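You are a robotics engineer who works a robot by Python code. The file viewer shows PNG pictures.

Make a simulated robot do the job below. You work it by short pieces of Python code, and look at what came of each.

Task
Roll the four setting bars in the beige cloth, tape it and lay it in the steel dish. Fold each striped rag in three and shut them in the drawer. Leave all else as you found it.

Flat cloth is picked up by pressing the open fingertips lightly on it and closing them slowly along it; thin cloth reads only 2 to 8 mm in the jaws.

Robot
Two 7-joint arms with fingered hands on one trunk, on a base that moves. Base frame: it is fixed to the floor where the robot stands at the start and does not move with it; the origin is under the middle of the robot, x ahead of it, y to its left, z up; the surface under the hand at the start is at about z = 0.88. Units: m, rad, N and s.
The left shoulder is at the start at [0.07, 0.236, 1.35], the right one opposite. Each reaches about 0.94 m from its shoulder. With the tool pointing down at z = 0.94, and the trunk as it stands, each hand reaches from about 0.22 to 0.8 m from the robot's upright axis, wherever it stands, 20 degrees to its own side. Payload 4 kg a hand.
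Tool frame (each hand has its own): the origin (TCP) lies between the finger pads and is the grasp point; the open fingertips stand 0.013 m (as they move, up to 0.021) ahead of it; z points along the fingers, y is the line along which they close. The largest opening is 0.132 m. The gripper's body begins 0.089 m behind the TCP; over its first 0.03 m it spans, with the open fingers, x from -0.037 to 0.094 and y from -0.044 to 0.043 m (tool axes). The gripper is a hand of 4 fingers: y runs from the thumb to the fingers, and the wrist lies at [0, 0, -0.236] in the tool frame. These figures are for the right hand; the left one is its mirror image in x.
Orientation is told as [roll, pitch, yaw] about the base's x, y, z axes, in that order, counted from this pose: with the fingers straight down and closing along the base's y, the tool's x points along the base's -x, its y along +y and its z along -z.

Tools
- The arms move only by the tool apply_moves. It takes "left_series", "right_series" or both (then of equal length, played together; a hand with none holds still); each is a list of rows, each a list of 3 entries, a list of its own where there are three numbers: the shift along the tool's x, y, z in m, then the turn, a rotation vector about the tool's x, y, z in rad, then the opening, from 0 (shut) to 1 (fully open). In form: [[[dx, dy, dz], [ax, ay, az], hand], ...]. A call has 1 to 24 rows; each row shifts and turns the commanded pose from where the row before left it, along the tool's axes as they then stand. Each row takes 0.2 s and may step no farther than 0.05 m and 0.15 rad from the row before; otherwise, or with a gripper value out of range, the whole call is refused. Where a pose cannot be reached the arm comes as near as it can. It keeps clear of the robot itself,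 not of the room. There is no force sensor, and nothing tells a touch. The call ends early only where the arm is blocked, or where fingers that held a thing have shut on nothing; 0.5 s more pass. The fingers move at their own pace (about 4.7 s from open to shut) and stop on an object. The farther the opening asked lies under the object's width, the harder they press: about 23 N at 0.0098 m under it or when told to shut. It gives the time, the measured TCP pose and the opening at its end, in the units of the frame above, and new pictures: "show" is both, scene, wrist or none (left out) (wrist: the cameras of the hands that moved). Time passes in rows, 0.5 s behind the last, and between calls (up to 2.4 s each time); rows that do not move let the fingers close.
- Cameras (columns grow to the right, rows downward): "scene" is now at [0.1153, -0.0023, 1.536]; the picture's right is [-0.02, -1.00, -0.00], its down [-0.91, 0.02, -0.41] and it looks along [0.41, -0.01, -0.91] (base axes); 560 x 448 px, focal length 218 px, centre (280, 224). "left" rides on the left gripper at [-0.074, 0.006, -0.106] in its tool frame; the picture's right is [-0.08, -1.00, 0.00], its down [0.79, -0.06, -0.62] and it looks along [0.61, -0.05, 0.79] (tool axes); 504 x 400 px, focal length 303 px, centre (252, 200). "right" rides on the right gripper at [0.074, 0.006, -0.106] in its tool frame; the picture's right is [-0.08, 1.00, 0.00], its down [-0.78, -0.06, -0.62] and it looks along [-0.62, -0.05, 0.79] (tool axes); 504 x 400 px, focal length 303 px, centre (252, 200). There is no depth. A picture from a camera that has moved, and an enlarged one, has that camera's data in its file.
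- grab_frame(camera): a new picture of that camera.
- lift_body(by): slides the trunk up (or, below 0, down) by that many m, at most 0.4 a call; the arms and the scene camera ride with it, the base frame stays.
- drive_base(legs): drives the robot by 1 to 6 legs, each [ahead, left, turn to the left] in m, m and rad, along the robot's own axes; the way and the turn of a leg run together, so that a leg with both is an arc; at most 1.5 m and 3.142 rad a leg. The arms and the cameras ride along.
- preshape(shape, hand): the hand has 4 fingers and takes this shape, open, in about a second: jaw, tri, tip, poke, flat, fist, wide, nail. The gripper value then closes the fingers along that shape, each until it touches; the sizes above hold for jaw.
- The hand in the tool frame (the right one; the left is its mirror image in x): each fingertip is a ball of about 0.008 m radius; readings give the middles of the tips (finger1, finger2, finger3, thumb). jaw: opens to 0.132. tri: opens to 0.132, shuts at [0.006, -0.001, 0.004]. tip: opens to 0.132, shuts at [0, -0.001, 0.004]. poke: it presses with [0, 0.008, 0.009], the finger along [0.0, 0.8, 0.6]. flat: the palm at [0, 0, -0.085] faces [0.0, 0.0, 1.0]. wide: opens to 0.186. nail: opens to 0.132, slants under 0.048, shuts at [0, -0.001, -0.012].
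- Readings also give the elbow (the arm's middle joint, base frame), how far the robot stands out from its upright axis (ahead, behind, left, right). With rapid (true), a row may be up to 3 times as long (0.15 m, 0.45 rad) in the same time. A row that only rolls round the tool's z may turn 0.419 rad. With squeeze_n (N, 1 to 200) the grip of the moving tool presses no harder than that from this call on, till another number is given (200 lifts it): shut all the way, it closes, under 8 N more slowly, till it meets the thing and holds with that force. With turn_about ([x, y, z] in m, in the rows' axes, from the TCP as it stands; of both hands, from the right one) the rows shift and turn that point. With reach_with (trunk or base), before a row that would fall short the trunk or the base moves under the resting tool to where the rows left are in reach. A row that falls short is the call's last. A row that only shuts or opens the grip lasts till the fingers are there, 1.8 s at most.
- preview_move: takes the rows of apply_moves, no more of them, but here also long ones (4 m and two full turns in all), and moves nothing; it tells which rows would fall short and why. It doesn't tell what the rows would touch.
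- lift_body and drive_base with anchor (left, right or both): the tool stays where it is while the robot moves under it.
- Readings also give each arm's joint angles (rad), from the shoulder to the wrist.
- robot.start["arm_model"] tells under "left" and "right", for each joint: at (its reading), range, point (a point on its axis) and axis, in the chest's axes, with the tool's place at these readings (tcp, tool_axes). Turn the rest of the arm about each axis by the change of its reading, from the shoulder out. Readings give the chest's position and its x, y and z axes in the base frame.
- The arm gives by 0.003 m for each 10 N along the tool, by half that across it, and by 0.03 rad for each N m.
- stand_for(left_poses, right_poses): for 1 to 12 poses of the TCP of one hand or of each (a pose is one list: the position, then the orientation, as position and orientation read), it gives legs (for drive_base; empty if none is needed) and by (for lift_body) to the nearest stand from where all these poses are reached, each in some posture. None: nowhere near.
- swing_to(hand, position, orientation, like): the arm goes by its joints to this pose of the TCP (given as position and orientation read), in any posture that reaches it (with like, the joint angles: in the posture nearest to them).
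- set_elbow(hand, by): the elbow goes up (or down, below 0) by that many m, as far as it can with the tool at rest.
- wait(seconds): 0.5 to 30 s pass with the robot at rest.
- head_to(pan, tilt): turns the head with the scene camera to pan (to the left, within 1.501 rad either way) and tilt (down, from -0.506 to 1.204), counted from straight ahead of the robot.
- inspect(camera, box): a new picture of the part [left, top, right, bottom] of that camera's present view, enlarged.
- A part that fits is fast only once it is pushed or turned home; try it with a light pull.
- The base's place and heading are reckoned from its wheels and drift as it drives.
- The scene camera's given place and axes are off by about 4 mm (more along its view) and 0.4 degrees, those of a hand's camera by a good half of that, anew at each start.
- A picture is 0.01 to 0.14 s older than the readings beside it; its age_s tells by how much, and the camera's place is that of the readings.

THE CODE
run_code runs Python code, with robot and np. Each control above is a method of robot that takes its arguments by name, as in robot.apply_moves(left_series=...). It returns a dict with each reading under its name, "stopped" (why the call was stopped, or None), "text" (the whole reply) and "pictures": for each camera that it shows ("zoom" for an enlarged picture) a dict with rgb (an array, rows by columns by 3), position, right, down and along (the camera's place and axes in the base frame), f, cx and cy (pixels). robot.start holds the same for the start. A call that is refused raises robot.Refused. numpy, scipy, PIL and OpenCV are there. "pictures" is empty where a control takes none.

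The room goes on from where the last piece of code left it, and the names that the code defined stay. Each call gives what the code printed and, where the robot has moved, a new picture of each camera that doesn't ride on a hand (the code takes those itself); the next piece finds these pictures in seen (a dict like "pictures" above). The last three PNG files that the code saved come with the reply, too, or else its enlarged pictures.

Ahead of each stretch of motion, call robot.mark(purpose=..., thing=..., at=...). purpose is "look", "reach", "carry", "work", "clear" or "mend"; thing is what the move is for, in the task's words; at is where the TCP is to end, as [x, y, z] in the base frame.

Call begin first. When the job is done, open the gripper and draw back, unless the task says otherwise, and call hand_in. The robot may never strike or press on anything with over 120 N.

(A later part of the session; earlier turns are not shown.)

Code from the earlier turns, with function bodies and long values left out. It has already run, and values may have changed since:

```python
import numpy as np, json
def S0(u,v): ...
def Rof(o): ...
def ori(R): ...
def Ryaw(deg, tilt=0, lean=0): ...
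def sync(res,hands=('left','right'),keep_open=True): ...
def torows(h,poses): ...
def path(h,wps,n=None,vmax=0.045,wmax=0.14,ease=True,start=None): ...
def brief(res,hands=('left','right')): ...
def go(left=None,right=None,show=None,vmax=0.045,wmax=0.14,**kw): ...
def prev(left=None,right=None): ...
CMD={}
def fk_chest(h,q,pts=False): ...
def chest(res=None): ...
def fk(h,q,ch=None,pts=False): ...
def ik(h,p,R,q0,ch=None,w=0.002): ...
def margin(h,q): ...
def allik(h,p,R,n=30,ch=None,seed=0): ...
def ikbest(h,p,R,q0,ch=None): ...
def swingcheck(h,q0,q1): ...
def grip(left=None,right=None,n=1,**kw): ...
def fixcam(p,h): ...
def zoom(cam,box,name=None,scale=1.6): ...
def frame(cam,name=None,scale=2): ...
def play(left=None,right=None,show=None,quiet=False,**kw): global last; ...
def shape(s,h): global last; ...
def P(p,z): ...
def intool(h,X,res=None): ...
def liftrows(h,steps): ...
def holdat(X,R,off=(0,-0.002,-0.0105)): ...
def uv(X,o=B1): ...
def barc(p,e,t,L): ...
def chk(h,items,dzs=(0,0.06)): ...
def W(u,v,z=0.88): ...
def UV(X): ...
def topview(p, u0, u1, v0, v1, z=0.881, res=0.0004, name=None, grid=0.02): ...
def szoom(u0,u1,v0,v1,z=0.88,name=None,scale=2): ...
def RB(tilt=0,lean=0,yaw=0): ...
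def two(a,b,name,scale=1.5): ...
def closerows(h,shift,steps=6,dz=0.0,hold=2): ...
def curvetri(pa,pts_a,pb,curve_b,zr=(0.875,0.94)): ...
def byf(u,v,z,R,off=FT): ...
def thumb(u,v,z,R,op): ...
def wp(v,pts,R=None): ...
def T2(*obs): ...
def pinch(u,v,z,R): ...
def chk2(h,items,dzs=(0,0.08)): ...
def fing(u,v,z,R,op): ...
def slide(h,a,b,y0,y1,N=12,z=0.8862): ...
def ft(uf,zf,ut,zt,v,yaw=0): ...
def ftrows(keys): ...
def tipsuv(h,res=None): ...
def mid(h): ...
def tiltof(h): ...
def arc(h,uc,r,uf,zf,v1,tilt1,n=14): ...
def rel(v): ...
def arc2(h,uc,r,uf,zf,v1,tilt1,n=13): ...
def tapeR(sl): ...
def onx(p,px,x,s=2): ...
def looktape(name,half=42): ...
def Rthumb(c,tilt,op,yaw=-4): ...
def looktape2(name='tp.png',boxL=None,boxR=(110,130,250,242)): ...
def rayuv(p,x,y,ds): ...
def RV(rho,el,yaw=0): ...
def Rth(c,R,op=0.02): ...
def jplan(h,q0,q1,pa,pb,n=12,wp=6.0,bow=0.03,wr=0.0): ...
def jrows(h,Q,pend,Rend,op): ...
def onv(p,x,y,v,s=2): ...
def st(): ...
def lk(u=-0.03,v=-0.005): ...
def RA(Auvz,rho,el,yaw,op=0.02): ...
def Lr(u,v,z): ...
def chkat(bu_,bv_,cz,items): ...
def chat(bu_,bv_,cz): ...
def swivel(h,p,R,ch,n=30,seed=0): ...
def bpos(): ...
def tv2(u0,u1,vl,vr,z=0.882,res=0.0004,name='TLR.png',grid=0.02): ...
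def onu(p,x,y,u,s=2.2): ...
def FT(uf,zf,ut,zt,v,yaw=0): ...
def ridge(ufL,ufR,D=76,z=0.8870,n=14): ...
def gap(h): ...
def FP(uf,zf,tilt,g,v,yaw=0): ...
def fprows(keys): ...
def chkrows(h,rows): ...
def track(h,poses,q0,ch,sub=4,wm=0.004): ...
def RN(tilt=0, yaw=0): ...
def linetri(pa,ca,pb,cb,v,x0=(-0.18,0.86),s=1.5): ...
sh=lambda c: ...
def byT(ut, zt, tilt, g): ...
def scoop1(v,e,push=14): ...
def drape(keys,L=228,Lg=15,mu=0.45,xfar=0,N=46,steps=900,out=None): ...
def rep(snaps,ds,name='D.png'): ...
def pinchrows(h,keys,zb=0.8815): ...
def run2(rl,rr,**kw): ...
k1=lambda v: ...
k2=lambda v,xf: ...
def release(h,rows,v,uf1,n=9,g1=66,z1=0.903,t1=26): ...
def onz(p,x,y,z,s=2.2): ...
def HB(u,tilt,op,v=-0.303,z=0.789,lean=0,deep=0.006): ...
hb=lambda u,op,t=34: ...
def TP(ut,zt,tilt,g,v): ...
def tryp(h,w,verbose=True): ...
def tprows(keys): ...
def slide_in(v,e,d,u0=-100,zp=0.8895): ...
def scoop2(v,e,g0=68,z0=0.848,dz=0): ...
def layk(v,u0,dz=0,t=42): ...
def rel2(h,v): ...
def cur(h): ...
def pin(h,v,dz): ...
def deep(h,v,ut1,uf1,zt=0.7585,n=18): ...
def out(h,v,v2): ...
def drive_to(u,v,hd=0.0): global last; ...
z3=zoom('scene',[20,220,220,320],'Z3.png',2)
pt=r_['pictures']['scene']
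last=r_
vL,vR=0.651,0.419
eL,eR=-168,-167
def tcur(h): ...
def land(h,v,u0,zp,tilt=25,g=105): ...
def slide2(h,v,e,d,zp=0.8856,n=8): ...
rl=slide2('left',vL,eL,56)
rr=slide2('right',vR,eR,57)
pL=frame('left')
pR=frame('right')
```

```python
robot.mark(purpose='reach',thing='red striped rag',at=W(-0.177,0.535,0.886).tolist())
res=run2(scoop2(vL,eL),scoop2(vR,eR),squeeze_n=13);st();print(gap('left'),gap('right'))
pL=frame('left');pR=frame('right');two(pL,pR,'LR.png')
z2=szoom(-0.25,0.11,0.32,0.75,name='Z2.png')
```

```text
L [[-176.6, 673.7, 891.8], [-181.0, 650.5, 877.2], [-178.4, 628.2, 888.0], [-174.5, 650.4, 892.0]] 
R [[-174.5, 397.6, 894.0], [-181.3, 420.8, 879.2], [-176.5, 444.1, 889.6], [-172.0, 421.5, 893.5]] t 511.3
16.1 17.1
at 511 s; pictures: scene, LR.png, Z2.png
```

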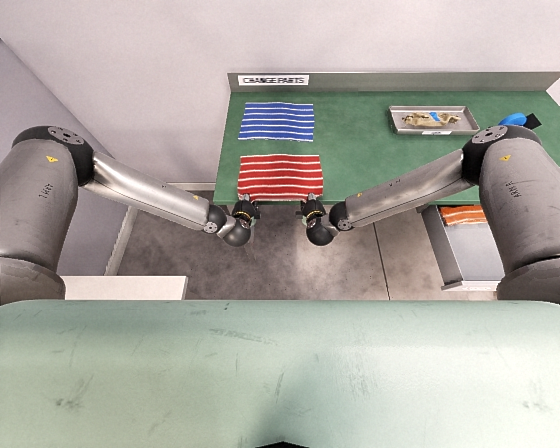

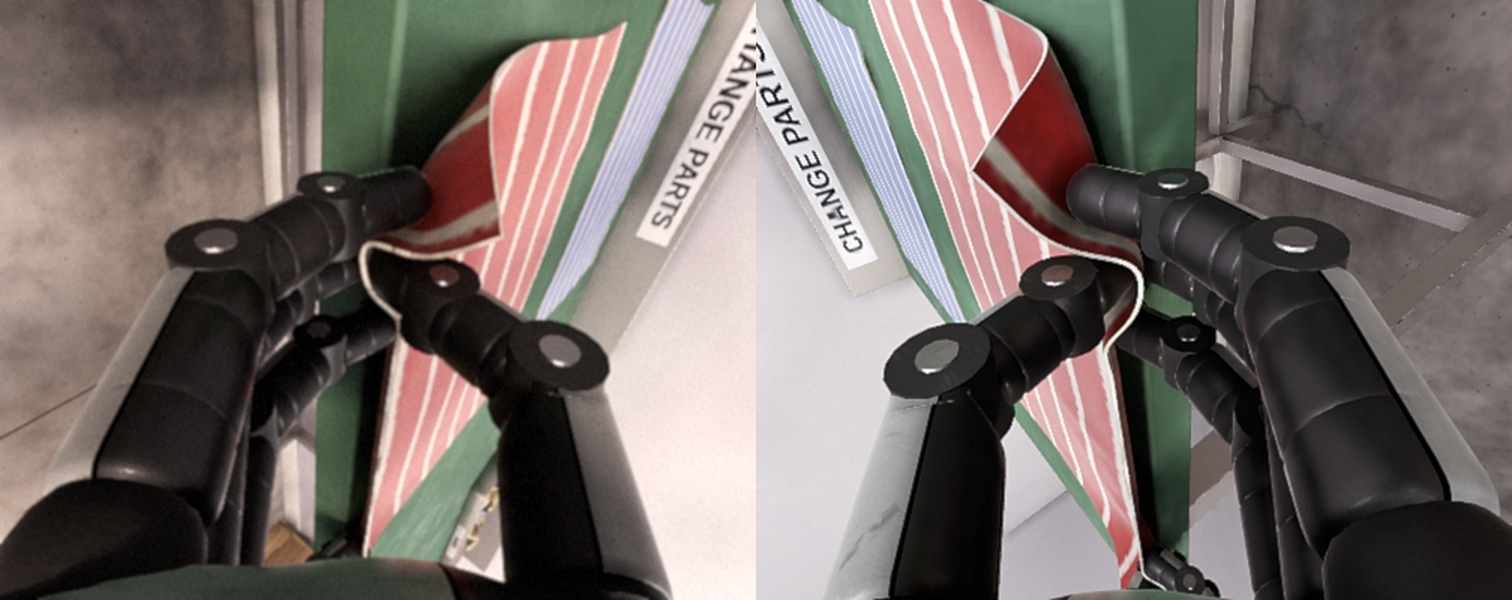

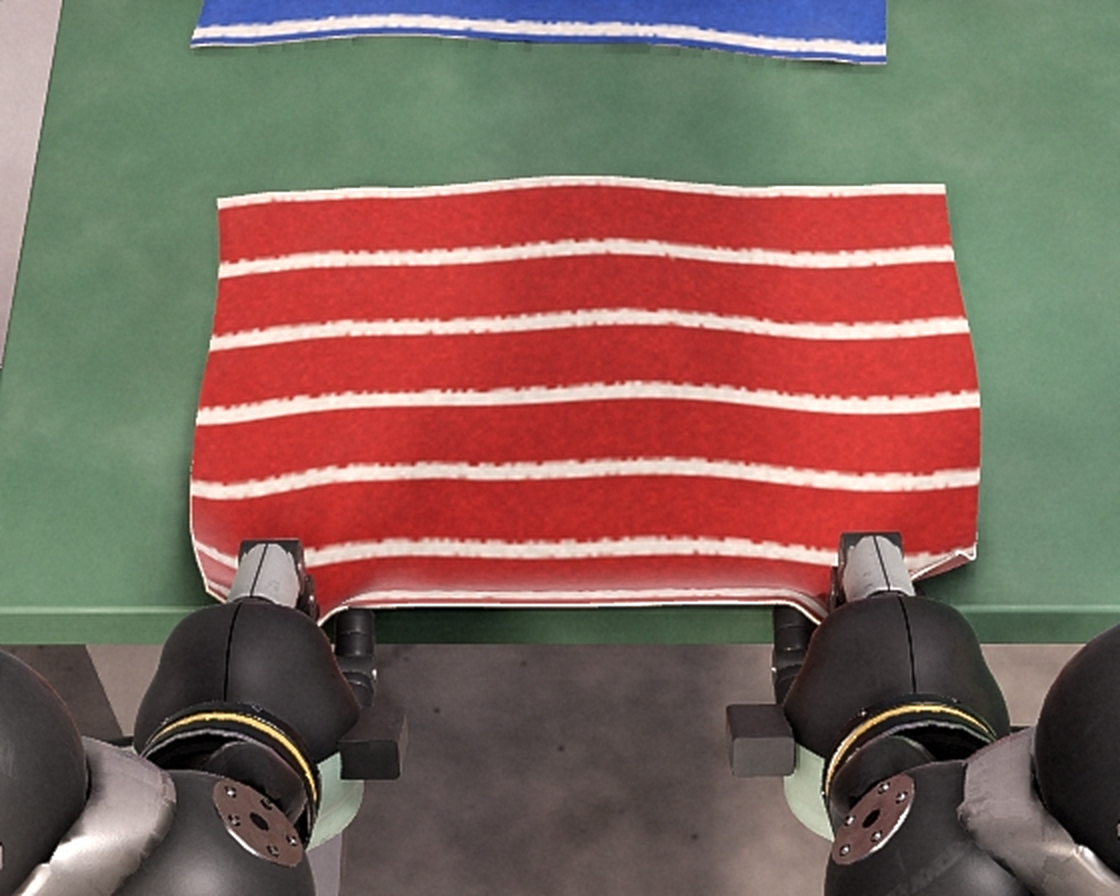

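```python
robot.mark(purpose='work',thing='red striped rag',at=W(-0.177,0.535,1.037).tolist())
vL2,vR2=vL-0.004,vR+0.004
def k1(v,s=-12): return [(2,-170+s,16,50,v),(5,-196+s,62,42,v),(8,-208+s,120,30,v),(12,-165+s,156,18,v)]
res=run2(pinchrows('left',k1(vL2)),pinchrows('right',k1(vR2)));st();print(gap('left'),gap('right'))
pL=frame('left');pR=frame('right');two(pL,pR,'LR.png')
z2=szoom(-0.25,0.11,0.32,0.75,name='Z2.png')
```

```text
L [[-172.0, 670.5, 1043.0], [-184.9, 647.8, 1033.7], [-172.9, 625.6, 1042.5], [-172.2, 648.0, 1043.1]] 
R [[-171.5, 400.1, 1042.6], [-185.2, 423.4, 1032.3], [-174.4, 446.5, 1042.1], [-171.8, 423.8, 1041.5]] t 514.3
15.8 16.3
at 515 s; pictures: scene, LR.png, Z2.png
```

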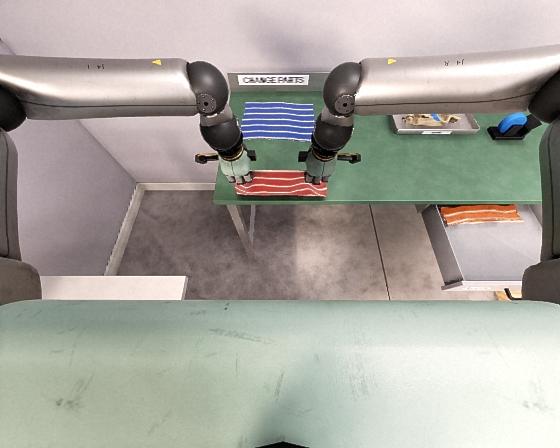

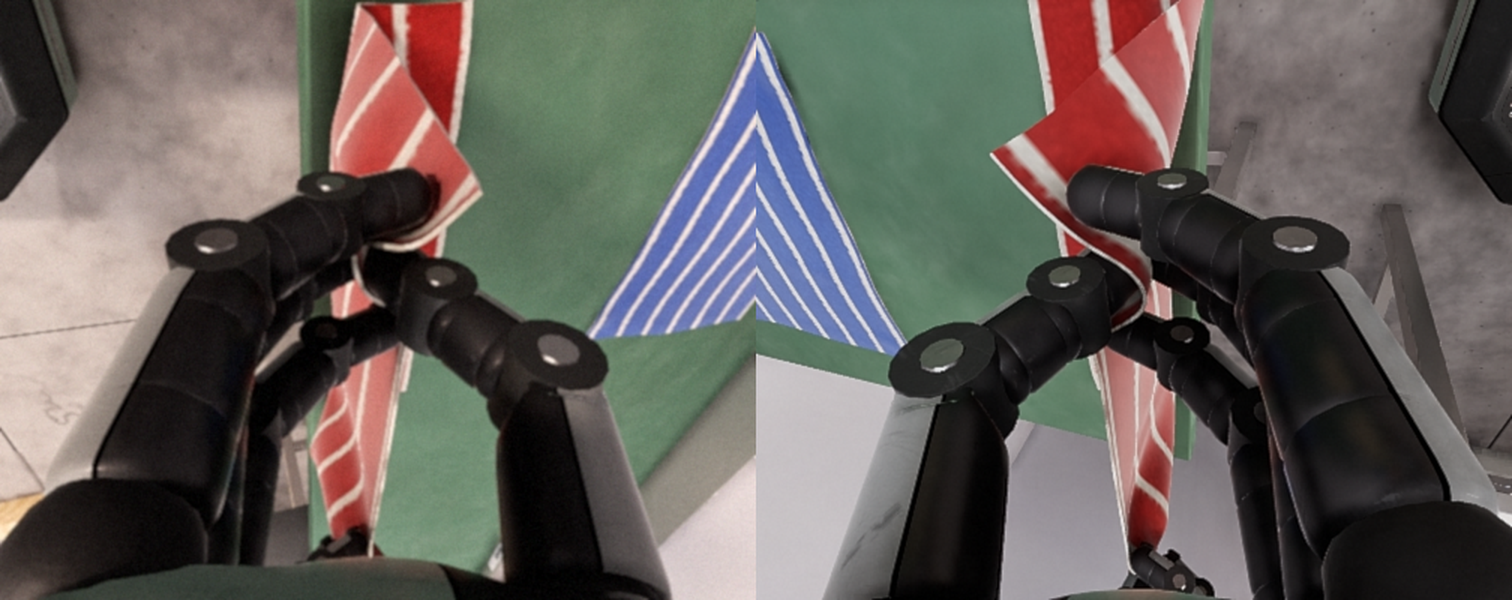

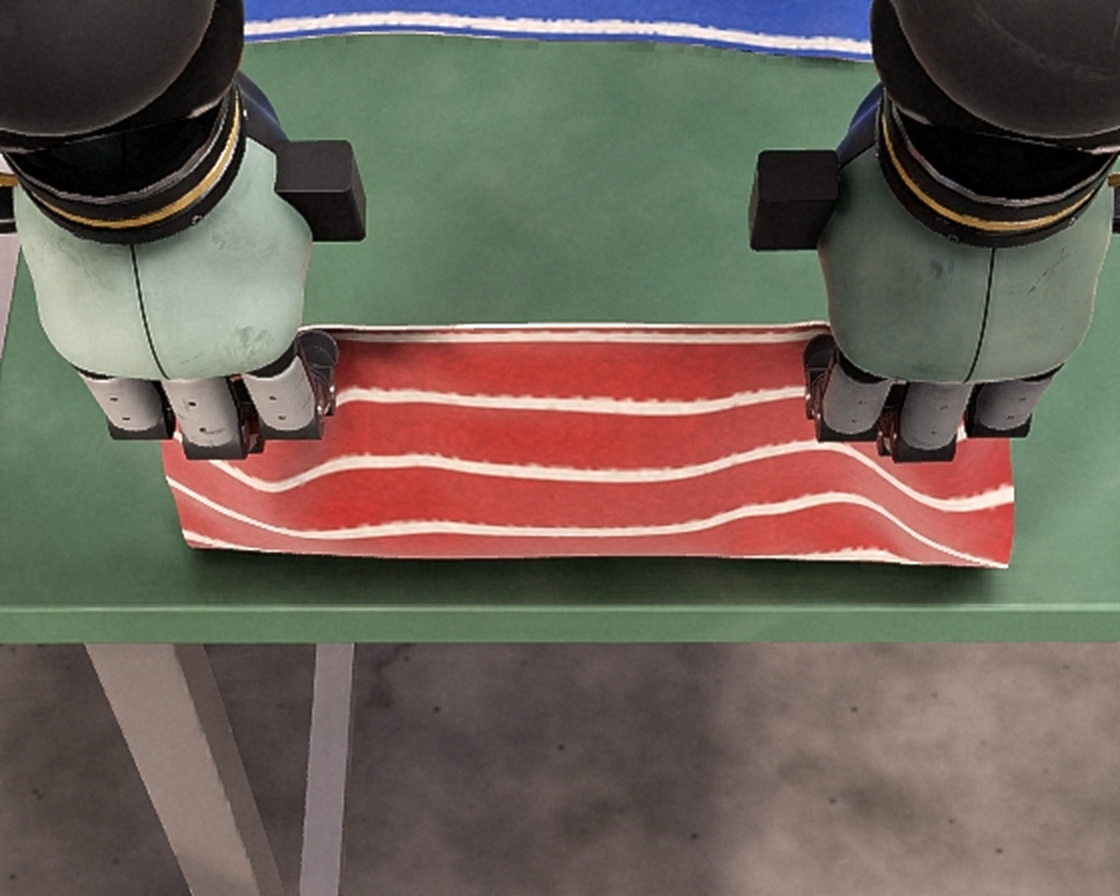

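```python
for x,y in [(473,2),(466,70),(460,135),(443,245),(412,355),(405,390),(405,20),(356,3)]: print('L',(x,y),onz(pL,x,y,0.881,1.5))
for x,y in [(1030,2),(1038,60),(1046,110),(1060,240),(1098,388),(1100,20)]: print('R',(x,y),onz(pR,x-756,y,0.881,1.5))
for x,y in [(190,545),(560,558),(1005,566)]: print((x,y),onz(z2,x,y,0.895,2),onz(z2,x,y,0.91,2))
a=zoom('left',[170,0,370,160],None);b=zoom('right',[130,0,330,160],None);two(a,b,'LR.png',1.4)
```

```text
L (473, 2) [-73.1 704.2 881. ]
L (466, 70) [-69.9 670.  881. ]
L (460, 135) [-65.8 631.3 881. ]
L (443, 245) [-62.9 547.1 881. ]
L (412, 355) [-73.2 430.2 881. ]
L (405, 390) [-74.3 381.8 881. ]
L (405, 20) [-112.1  694.2  881. ]
L (356, 3) [-139.8  700.7  881. ]
R (1030, 2) [-70.5 370.  881. ]
R (1038, 60) [-68.7 398.5 881. ]
R (1046, 110) [-67.8 426.6 881. ]
R (1060, 240) [-58.9 521.  881. ]
R (1098, 388) [-67.5 686.6 881. ]
R (1100, 20) [-110.3  380.   881. ]
(190, 545) [-146.1  683.9  895. ] [-156.5  680.4  910. ]
(560, 558) [-153.7  535.   895. ] [-163.9  534.9  910. ]
(1005, 566) [-159.1  357.   895. ] [-169.2  360.8  910. ]
at 515 s; pictures: LR.png
```

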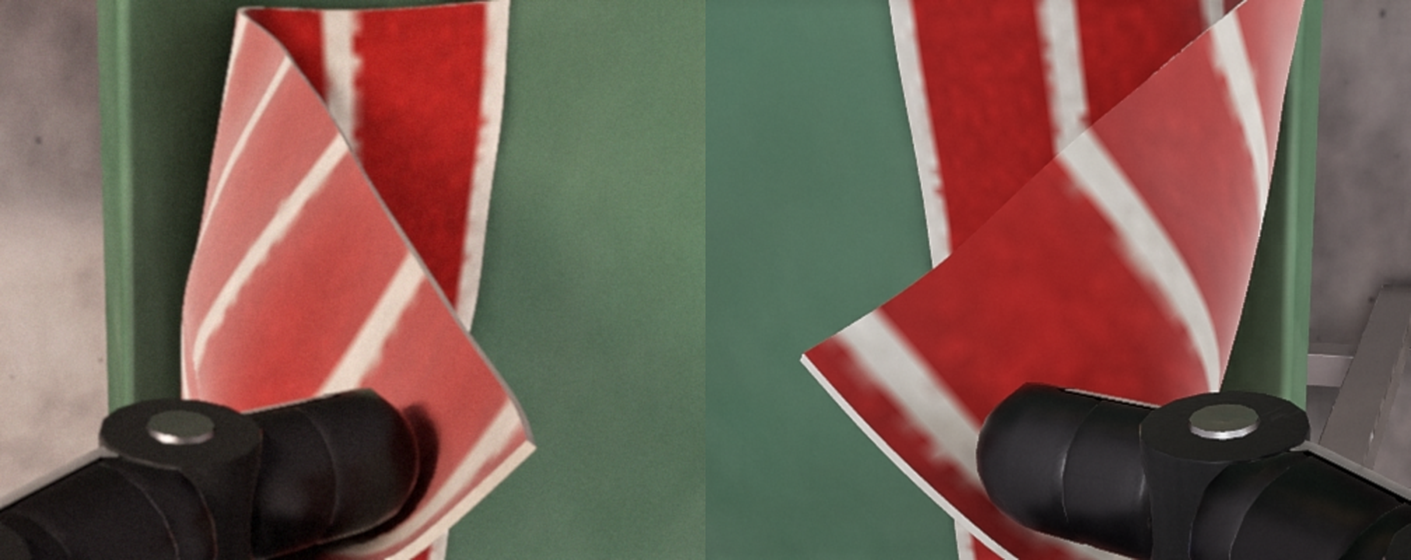

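```python
def sim(L,x9,z9,ends,x0=-178):
    keys=[(x0,5,52),(-182,16,50),(-208,62,42),(-220,120,30),(-177,156,18)]
    s,ds=drape(keys,L=L,steps=300);xf=s[-1][0,0]
    keys+= [(xf-50,128,14),(xf+x9,z9,12)]+[(xf+a,b,c) for a,b,c in ends]
    s,ds=drape(keys,L=L,steps=700);print('L',L,'x9',x9,'xf',round(xf));rep(s[-5:],ds)
sim(228,-3,78,[(-23,62,20),(-37,28,30),(-50,16,30)])
sim(237,-8,80,[(-28,64,20),(-50,30,30),(-66,16,30)])
```

```text
L 228 x9 -3 xf -65
0 hand [-115.  128.] far hem -66 folds (material,x) [(104, -161)]
1 hand [-68.  78.] far hem -66 folds (material,x) [(89, -154)]
2 hand [-88.  62.] far hem -66 folds (material,x) [(89, -152), (183, -76)]
3 hand [-102.   28.] far hem -66 folds (material,x) [(89, -152), (183, -67)]
4 hand [-115.   16.] far hem -66 folds (material,x) [(89, -152), (178, -72)]
L 237 x9 -8 xf -53
0 hand [-103.  128.] far hem -54 folds (material,x) [(108, -156)]
1 hand [-61.  80.] far hem -54 folds (material,x) [(98, -149)]
2 hand [-81.  64.] far hem -54 folds (material,x) [(98, -147), (191, -70)]
3 hand [-103.   30.] far hem -54 folds (material,x) [(98, -147), (191, -65)]
4 hand [-119.   16.] far hem -54 folds (material,x) [(98, -147), (180, -71)]
at 515 s; pictures: D.png
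```

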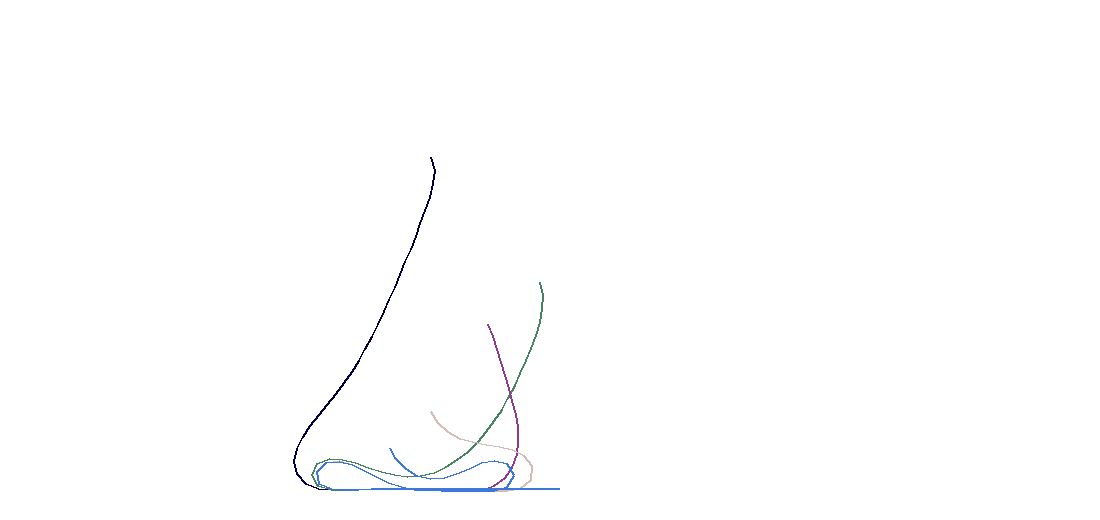

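```python
xf=-68
def k2(v): return [(4,xf-48,128,14,v),(9,xf-6,80,12,v)]
robot.mark(purpose='work',thing='red striped rag',at=W(-0.074,0.535,0.962).tolist())
res=run2(pinchrows('left',k2(vL2)),pinchrows('right',k2(vR2)));st();print(gap('left'),gap('right'))
pL=frame('left');pR=frame('right');two(pL,pR,'LR.png')
z2=szoom(-0.25,0.11,0.32,0.75,name='Z2.png')
```

```text
L [[-66.5, 669.7, 964.9], [-80.2, 647.0, 957.0], [-67.2, 624.8, 964.6], [-66.5, 647.2, 965.0]] 
R [[-66.4, 400.2, 966.9], [-81.2, 423.4, 958.0], [-67.8, 446.6, 966.0], [-66.9, 423.9, 965.8]] t 517.0
15.8 16.3
at 517 s; pictures: scene, LR.png, Z2.png
```

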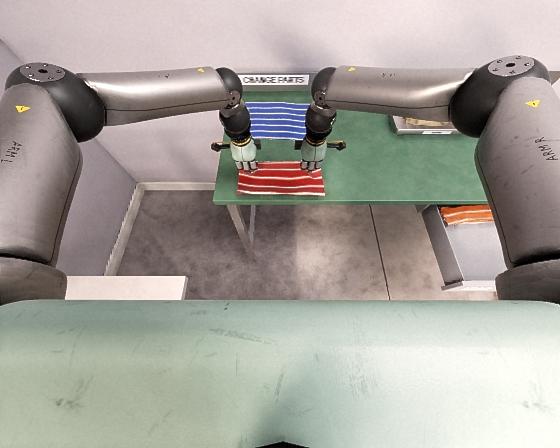

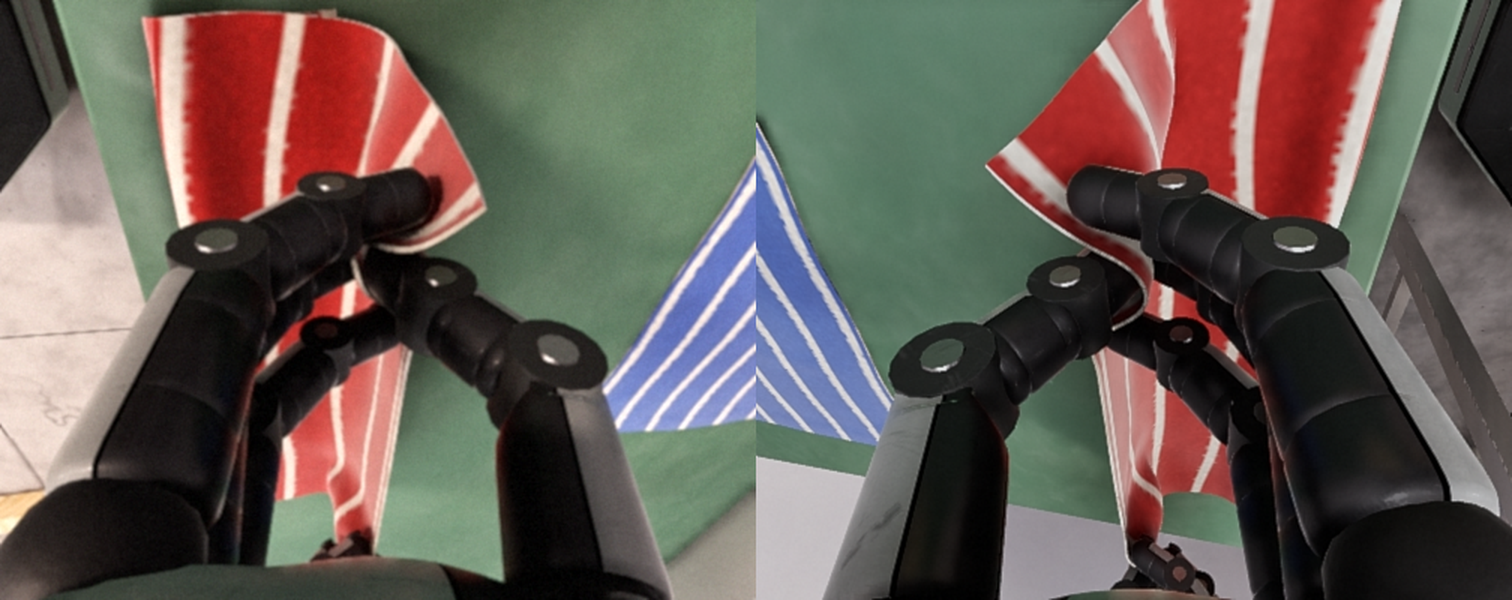

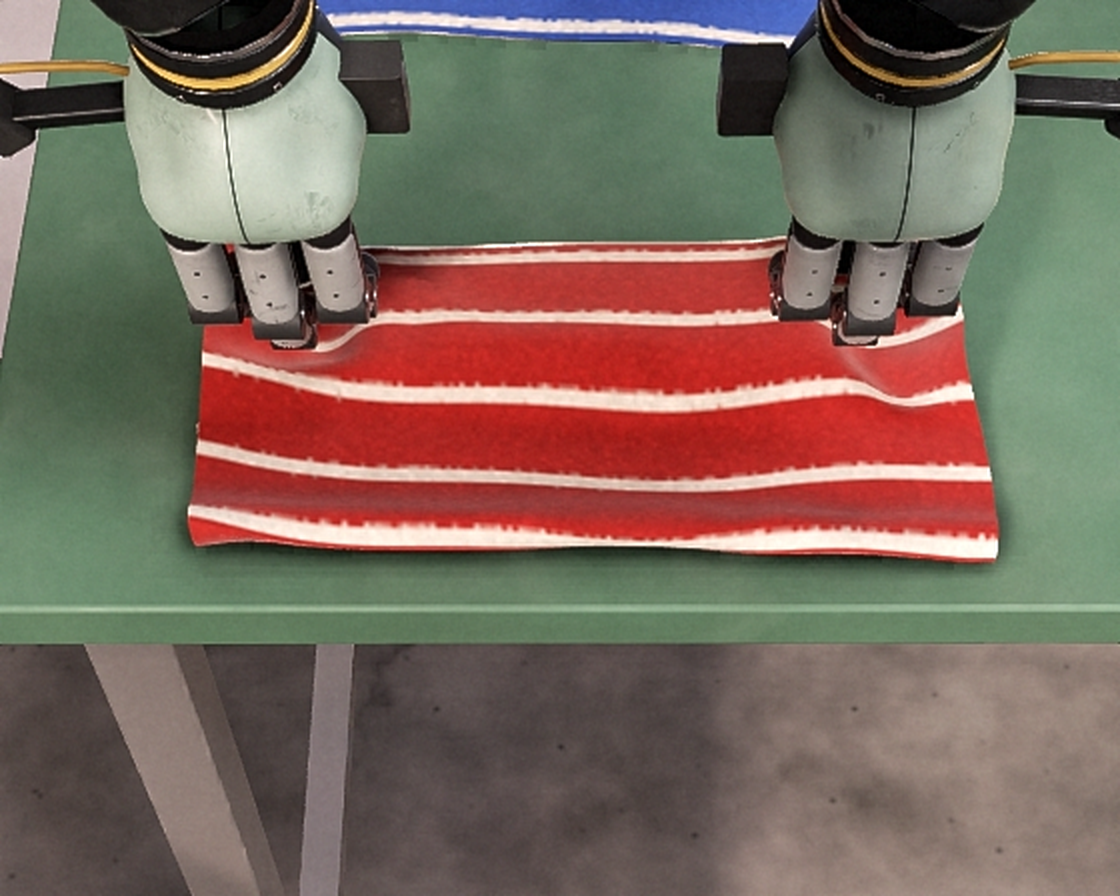

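```python
for x,y in [(195,545),(300,545),(560,547),(880,557),(995,561)]: print((x,y),onz(z2,x,y,0.886,2))
for x,y in [(200,447),(300,466),(560,481),(880,472),(985,473)]: print('s4',(x,y),onz(z2,x,y,0.885,2))
for x,y in [(205,358),(300,380),(560,398),(880,395),(968,390)]: print('s5',(x,y),onz(z2,x,y,0.890,2))
print('L far corner',onz(pL,337,11,0.881,1.5),'fold',onz(pL,143,20,0.888,1.5),onz(pL,178,215,0.888,1.5))
print('R fold',onz(pR,1398-756,5,0.888,1.5),onz(pR,1338-756,222,0.888,1.5))
```

```text
(195, 545) [-139.6  683.7  886. ]
(300, 545) [-140.  641.  886.]
(560, 547) [-141.9  535.   886. ]
(880, 557) [-148.  405.  886.]
(995, 561) [-150.4  358.5  886. ]
s4 (200, 447) [-89.5 685.7 885. ]
s4 (300, 466) [-99.7 643.3 885. ]
s4 (560, 481) [-108.3  534.9  885. ]
s4 (880, 472) [-104.9  401.7  885. ]
s4 (985, 473) [-105.8  358.   885. ]
s5 (205, 358) [-46.4 686.1 890. ]
s5 (300, 380) [-58.5 644.9 890. ]
s5 (560, 398) [-69.1 534.7 890. ]
s5 (880, 395) [-68.7 399.6 890. ]
s5 (968, 390) [-66.4 362.2 890. ]
L far corner [-72.6 704.8 881. ] fold [-137.6  699.4  888. ] [-139.6  628.2  888. ]
R fold [-145.7  370.4  888. ] [-142.4  447.   888. ]
at 517 s; pictures: none, as the robot has not moved
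```

```python
def k3(v,s=0): return [(3,-95+s,66,20,v),(8,-113+s,31,30,v)]
robot.mark(purpose='work',thing='red striped rag',at=W(-0.128,0.535,0.902).tolist())
res=run2(pinchrows('left',k3(vL2,1)),pinchrows('right',k3(vR2,-2)));st();print(gap('left'),gap('right'))
pL=frame('left');pR=frame('right');two(pL,pR,'LR.png')
z2=szoom(-0.25,0.11,0.32,0.75,name='Z2.png')
```

```text
L [[-107.1, 670.0, 918.8], [-117.8, 647.4, 907.0], [-107.8, 625.1, 918.1], [-107.3, 647.5, 918.8]] 
R [[-109.4, 400.1, 920.2], [-120.6, 423.4, 907.3], [-110.3, 446.5, 919.2], [-111.5, 423.4, 917.6]] t 519.1
15.8 13.8
at 519 s; pictures: scene, LR.png, Z2.png
```

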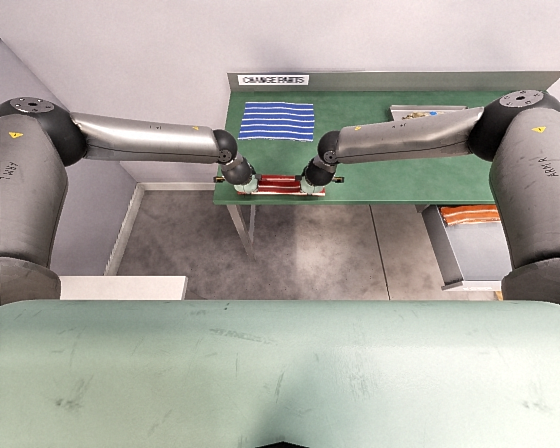

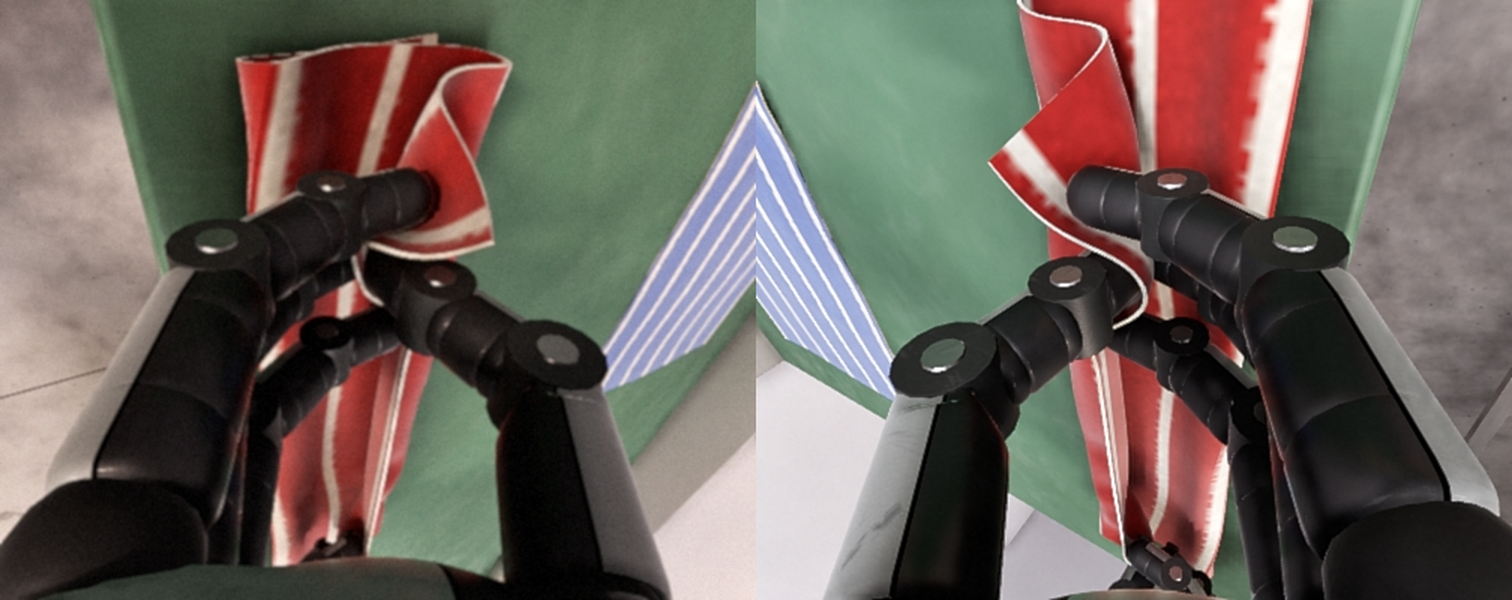

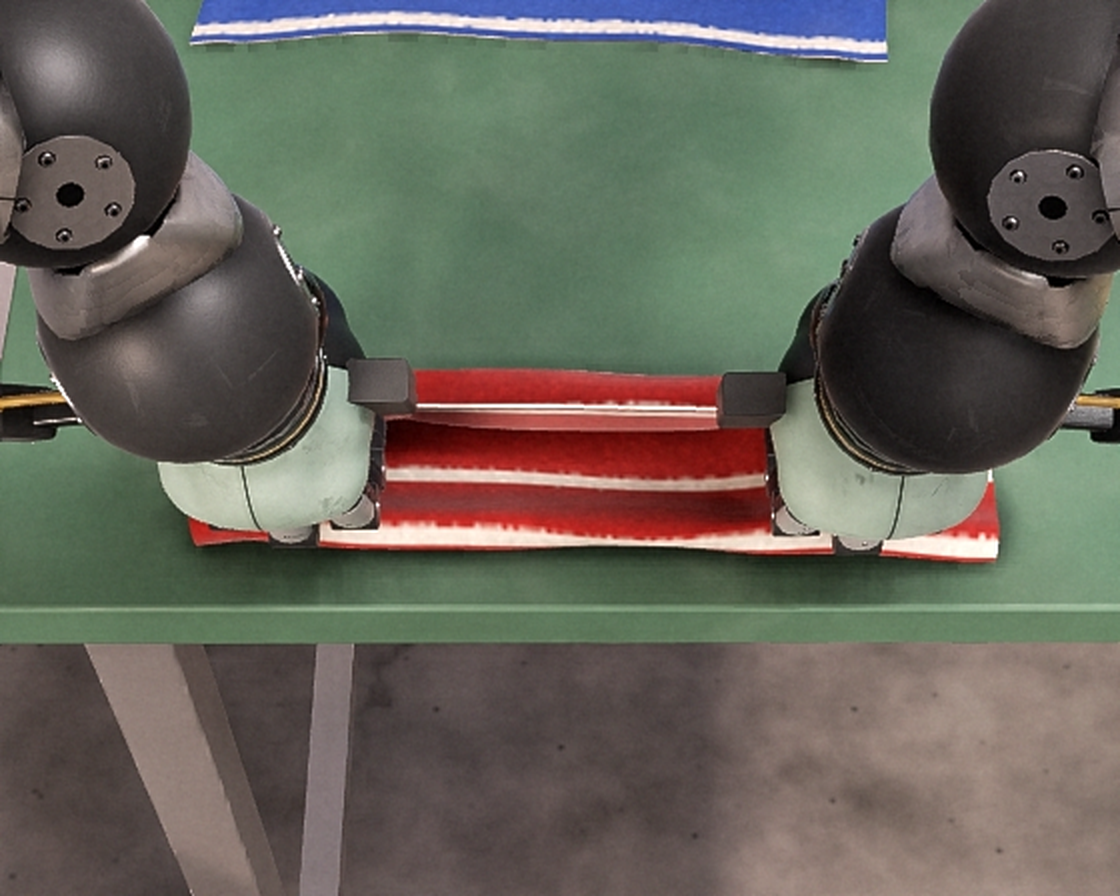

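```python
print('fold2',[onz(z2,x,y,0.892,2) for x,y in [(420,369),(560,372),(715,376)]],onz(pL,510,63,0.892,1.5),onz(pR,1020-756,5,0.892,1.5))
robot.mark(purpose='work',thing='red striped rag',at=W(-0.150,0.535,0.915).tolist())
rl=release('left',pinchrows('left',[(3,-124,27,30,vL2)]),vL2,-178,z1=0.903)
rr=release('right',pinchrows('right',[(3,-128,27,30,vR2)]),vR2,-182,z1=0.903)
res=run2(rl,rr);st()
pL=frame('left');pR=frame('right');two(pL,pR,'LR.png')
z2=szoom(-0.25,0.11,0.32,0.75,name='Z2.png')
```

```text
fold2 [array([-55. , 594.2, 892. ]), array([-57.1, 534.8, 892. ]), array([-59.8, 469.2, 892. ])] [-50.8 698.1 892. ] [-68.5 360.1 892. ]
L [[-174.3, 670.9, 904.0], [-174.8, 647.4, 904.8], [-175.4, 624.3, 904.2], [-122.7, 646.9, 931.4]] 
R [[-178.9, 400.9, 904.4], [-178.7, 424.4, 904.0], [-180.1, 447.4, 905.0], [-127.0, 424.9, 933.2]] t 522.1
at 522 s; pictures: scene, LR.png, Z2.png
```

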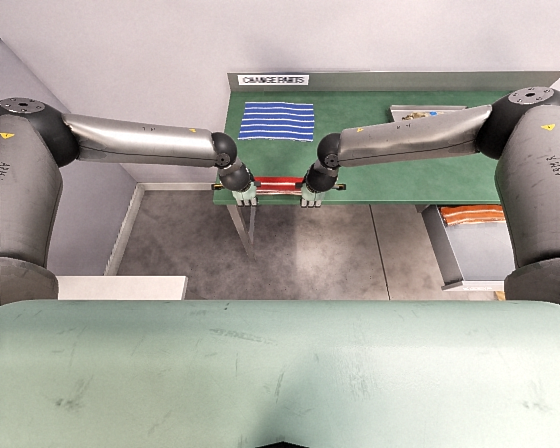

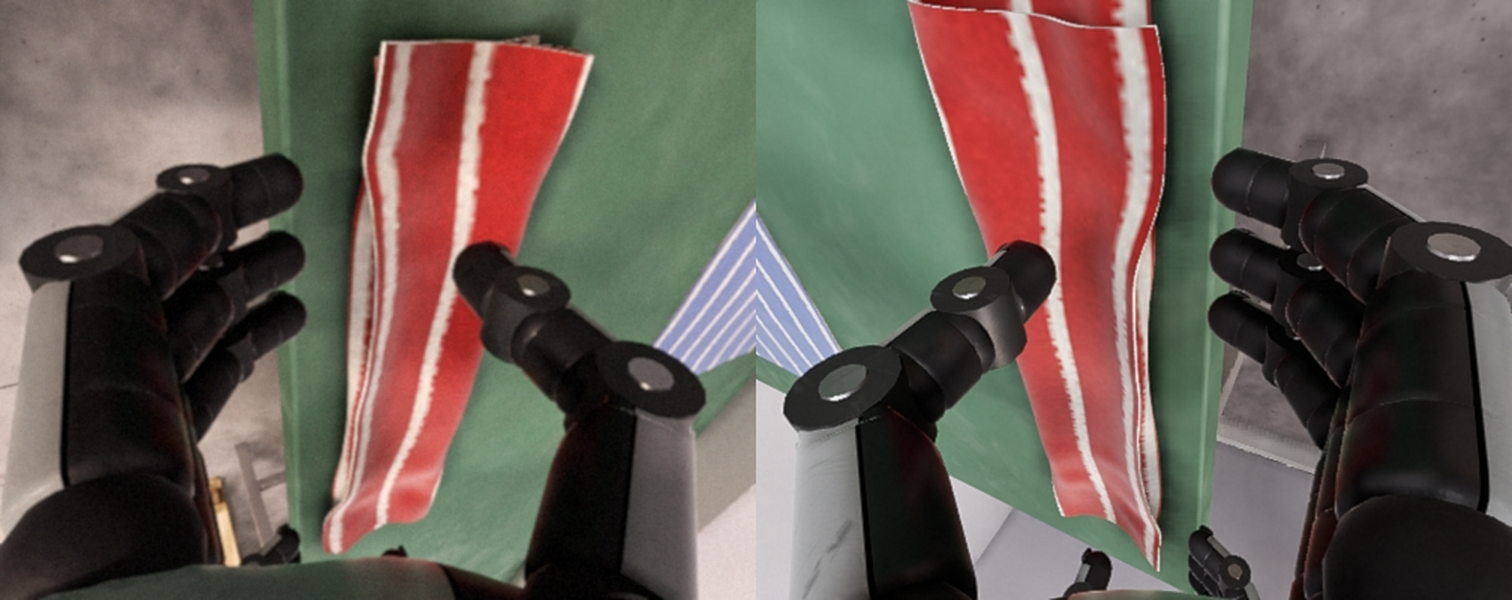

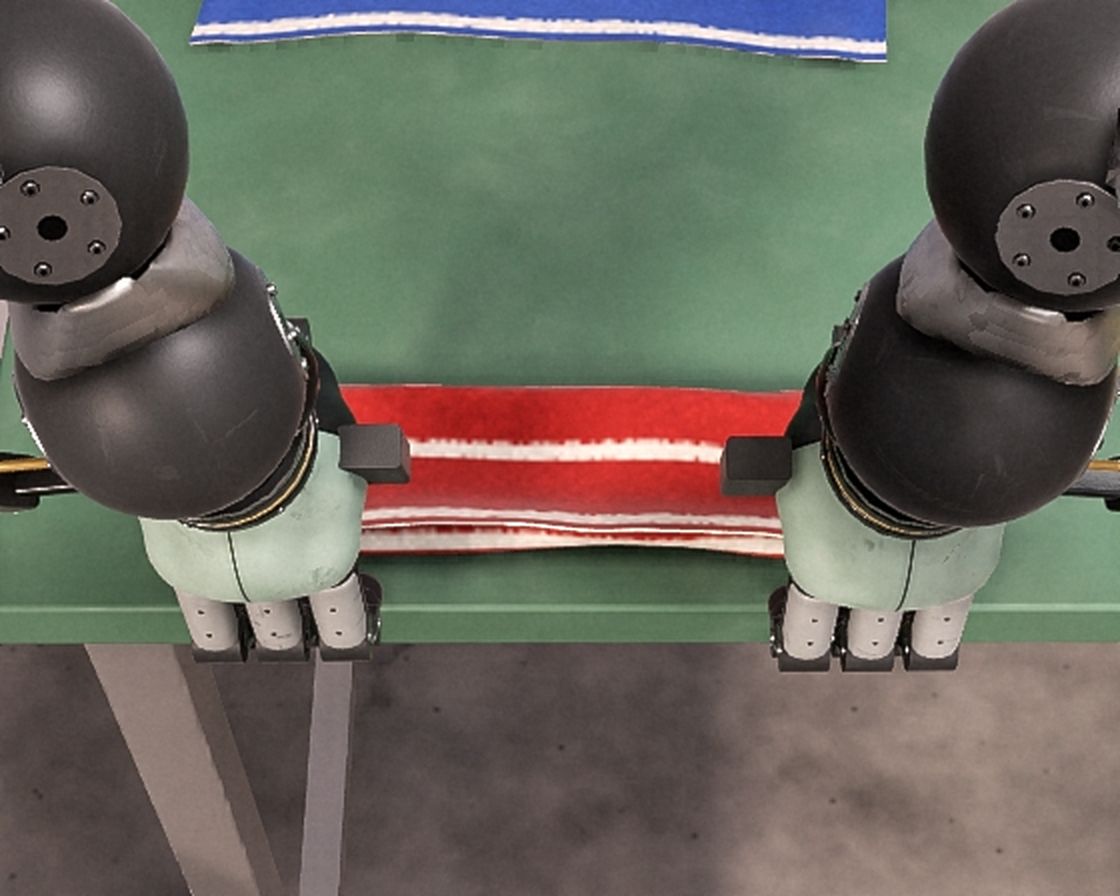

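```python
print('L near',[onz(pL,x,y,0.889,1.5) for x,y in [(380,45),(363,160),(352,230)]],'far',[onz(pL,x,y,0.889,1.5) for x,y in [(593,57),(545,180)]])
print('R near',[onz(pR,x-756,y,0.889,1.5) for x,y in [(1158,28),(1165,160),(1157,250)]],'far',[onz(pR,x-756,y,0.889,1.5) for x,y in [(908,3),(970,200)]])
def chain(h,*segs):
    """segs: functions of no arguments that make rows from CMD[h]; CMD is restored afterwards"""
    keep=list(CMD[h]);out=[]
    for s in segs:
        r=s();out+=r;CMD[h]=list(r[-1])
    CMD[h]=keep;return out
def land2(h,v,u0,zp,tilt=25,g=102):
    ut,zt,t,g0,v0=tcur(h)
    return tprows([(0,ut,zt,t,g0,v0),(5,u0-3,0.914,tilt,g-6,v),(7,u0,0.897,tilt,g,v),(9,u0,zp,tilt,g,v)])
robot.mark(purpose='reach',thing='folded red rag',at=W(-0.145,0.535,0.867).tolist())
rl=land2('left',vL,-97,0.888);rr=land2('right',vR,-101,0.888)
res=run2(rl,rr);st()
```

```text
L near [array([-139.3,  703. ,  889. ]), array([-142.5,  670.2,  889. ]), array([-145.2,  645. ,  889. ])] far [array([-53.5, 699.3, 889. ]), array([-57.7, 653.2, 889. ])]
R near [array([-151.5,  367.8,  889. ]), array([-152.1,  403.2,  889. ]), array([-147.6,  436.7,  889. ])] far [array([-63.2, 359.4, 889. ]), array([-62.1, 429.2, 889. ])]
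L [[-188.8, 674.8, 845.6], [-189.4, 652.7, 844.9], [-189.2, 629.5, 845.4], [-97.3, 651.9, 888.0]] 
R [[-192.2, 397.4, 845.4], [-193.3, 420.4, 845.7], [-192.7, 442.8, 845.2], [-101.7, 419.5, 890.5]] t 524.5
at 524 s; pictures: scene
```

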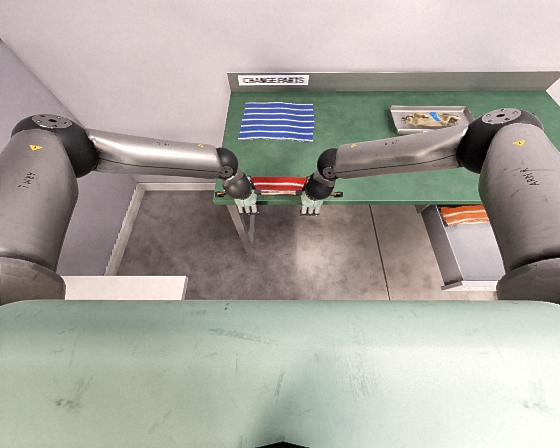

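```python
robot.mark(purpose='work',thing='folded red rag',at=W(-0.16,0.535,0.87).tolist())
rl=slide2('left',vL,eL,53,zp=0.8865);rr=slide2('right',vR,eR,46,zp=0.888)
res=run2(rl,rr);st()
pL=frame('left');pR=frame('right');two(pL,pR,'LR.png')
z2=szoom(-0.25,0.11,0.32,0.75,name='Z2.png')
```

```text
L [[-179.9, 675.1, 848.2], [-180.2, 652.2, 848.4], [-180.2, 628.4, 848.7], [-140.6, 652.1, 901.7]] 
R [[-180.4, 396.5, 849.0], [-180.9, 419.1, 846.9], [-180.1, 442.2, 847.9], [-139.7, 419.5, 901.3]] t 527.7
at 528 s; pictures: scene, LR.png, Z2.png
```

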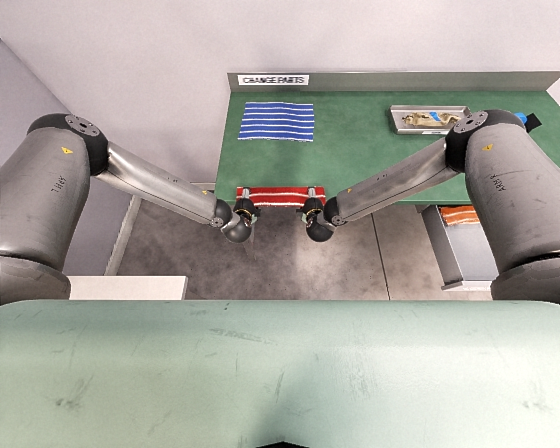

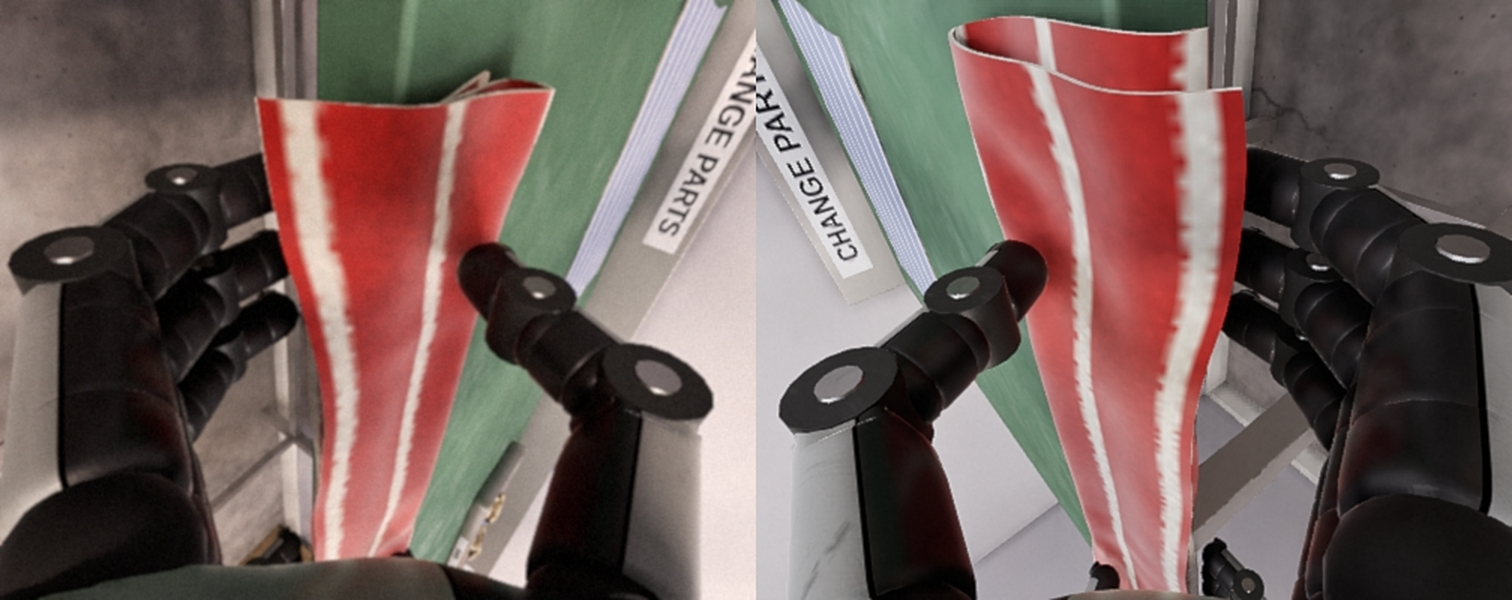

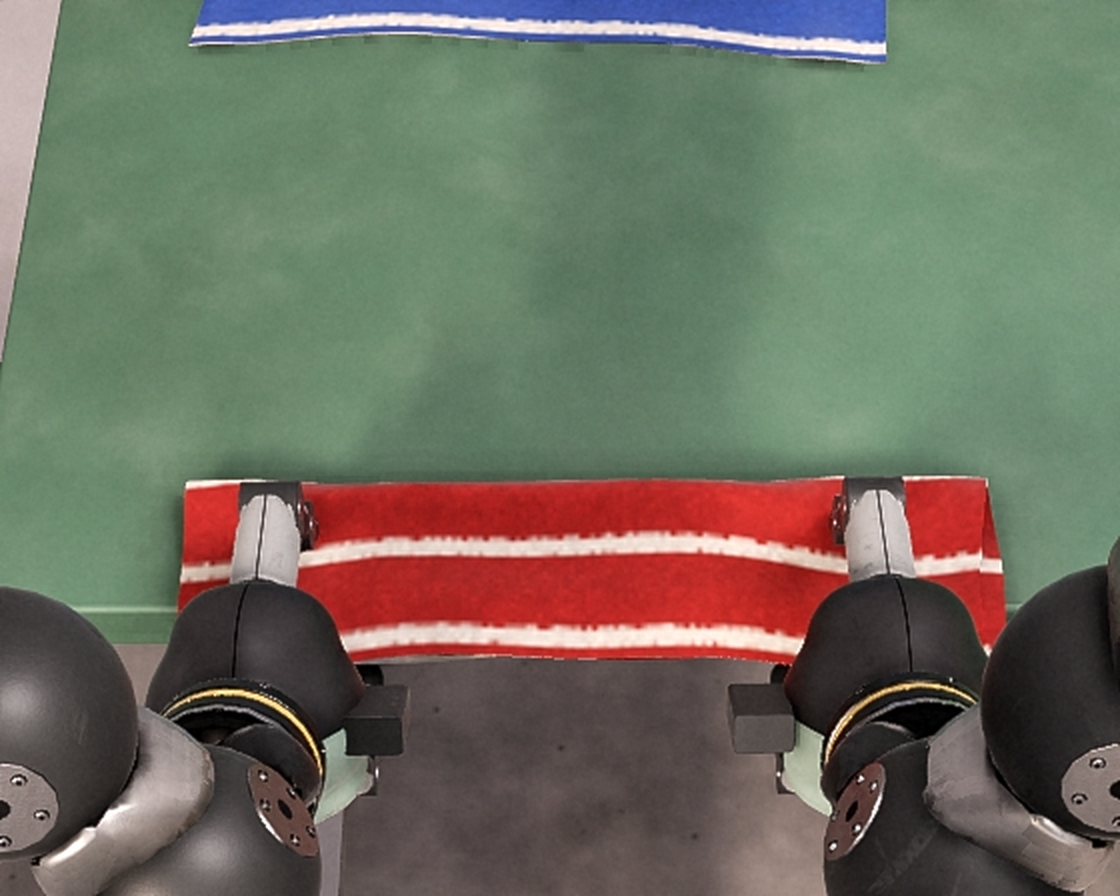

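```python
robot.mark(purpose='reach',thing='folded red rag',at=W(-0.177,0.535,0.886).tolist())
res=run2(scoop2(vL,eL),scoop2(vR,eR),squeeze_n=13);st();print(gap('left'),gap('right'))
pL=frame('left');pR=frame('right');two(pL,pR,'LR.png')
z2=szoom(-0.25,0.11,0.32,0.75,name='Z2.png')
```

```text
L [[-181.1, 674.6, 885.6], [-183.5, 650.7, 878.7], [-180.5, 628.8, 884.3], [-176.1, 650.9, 894.9]] 
R [[-181.7, 397.3, 885.6], [-184.3, 420.1, 878.9], [-181.5, 442.7, 885.4], [-176.0, 420.0, 894.8]] t 532.4
17.8 18.0
at 533 s; pictures: scene, LR.png, Z2.png
```

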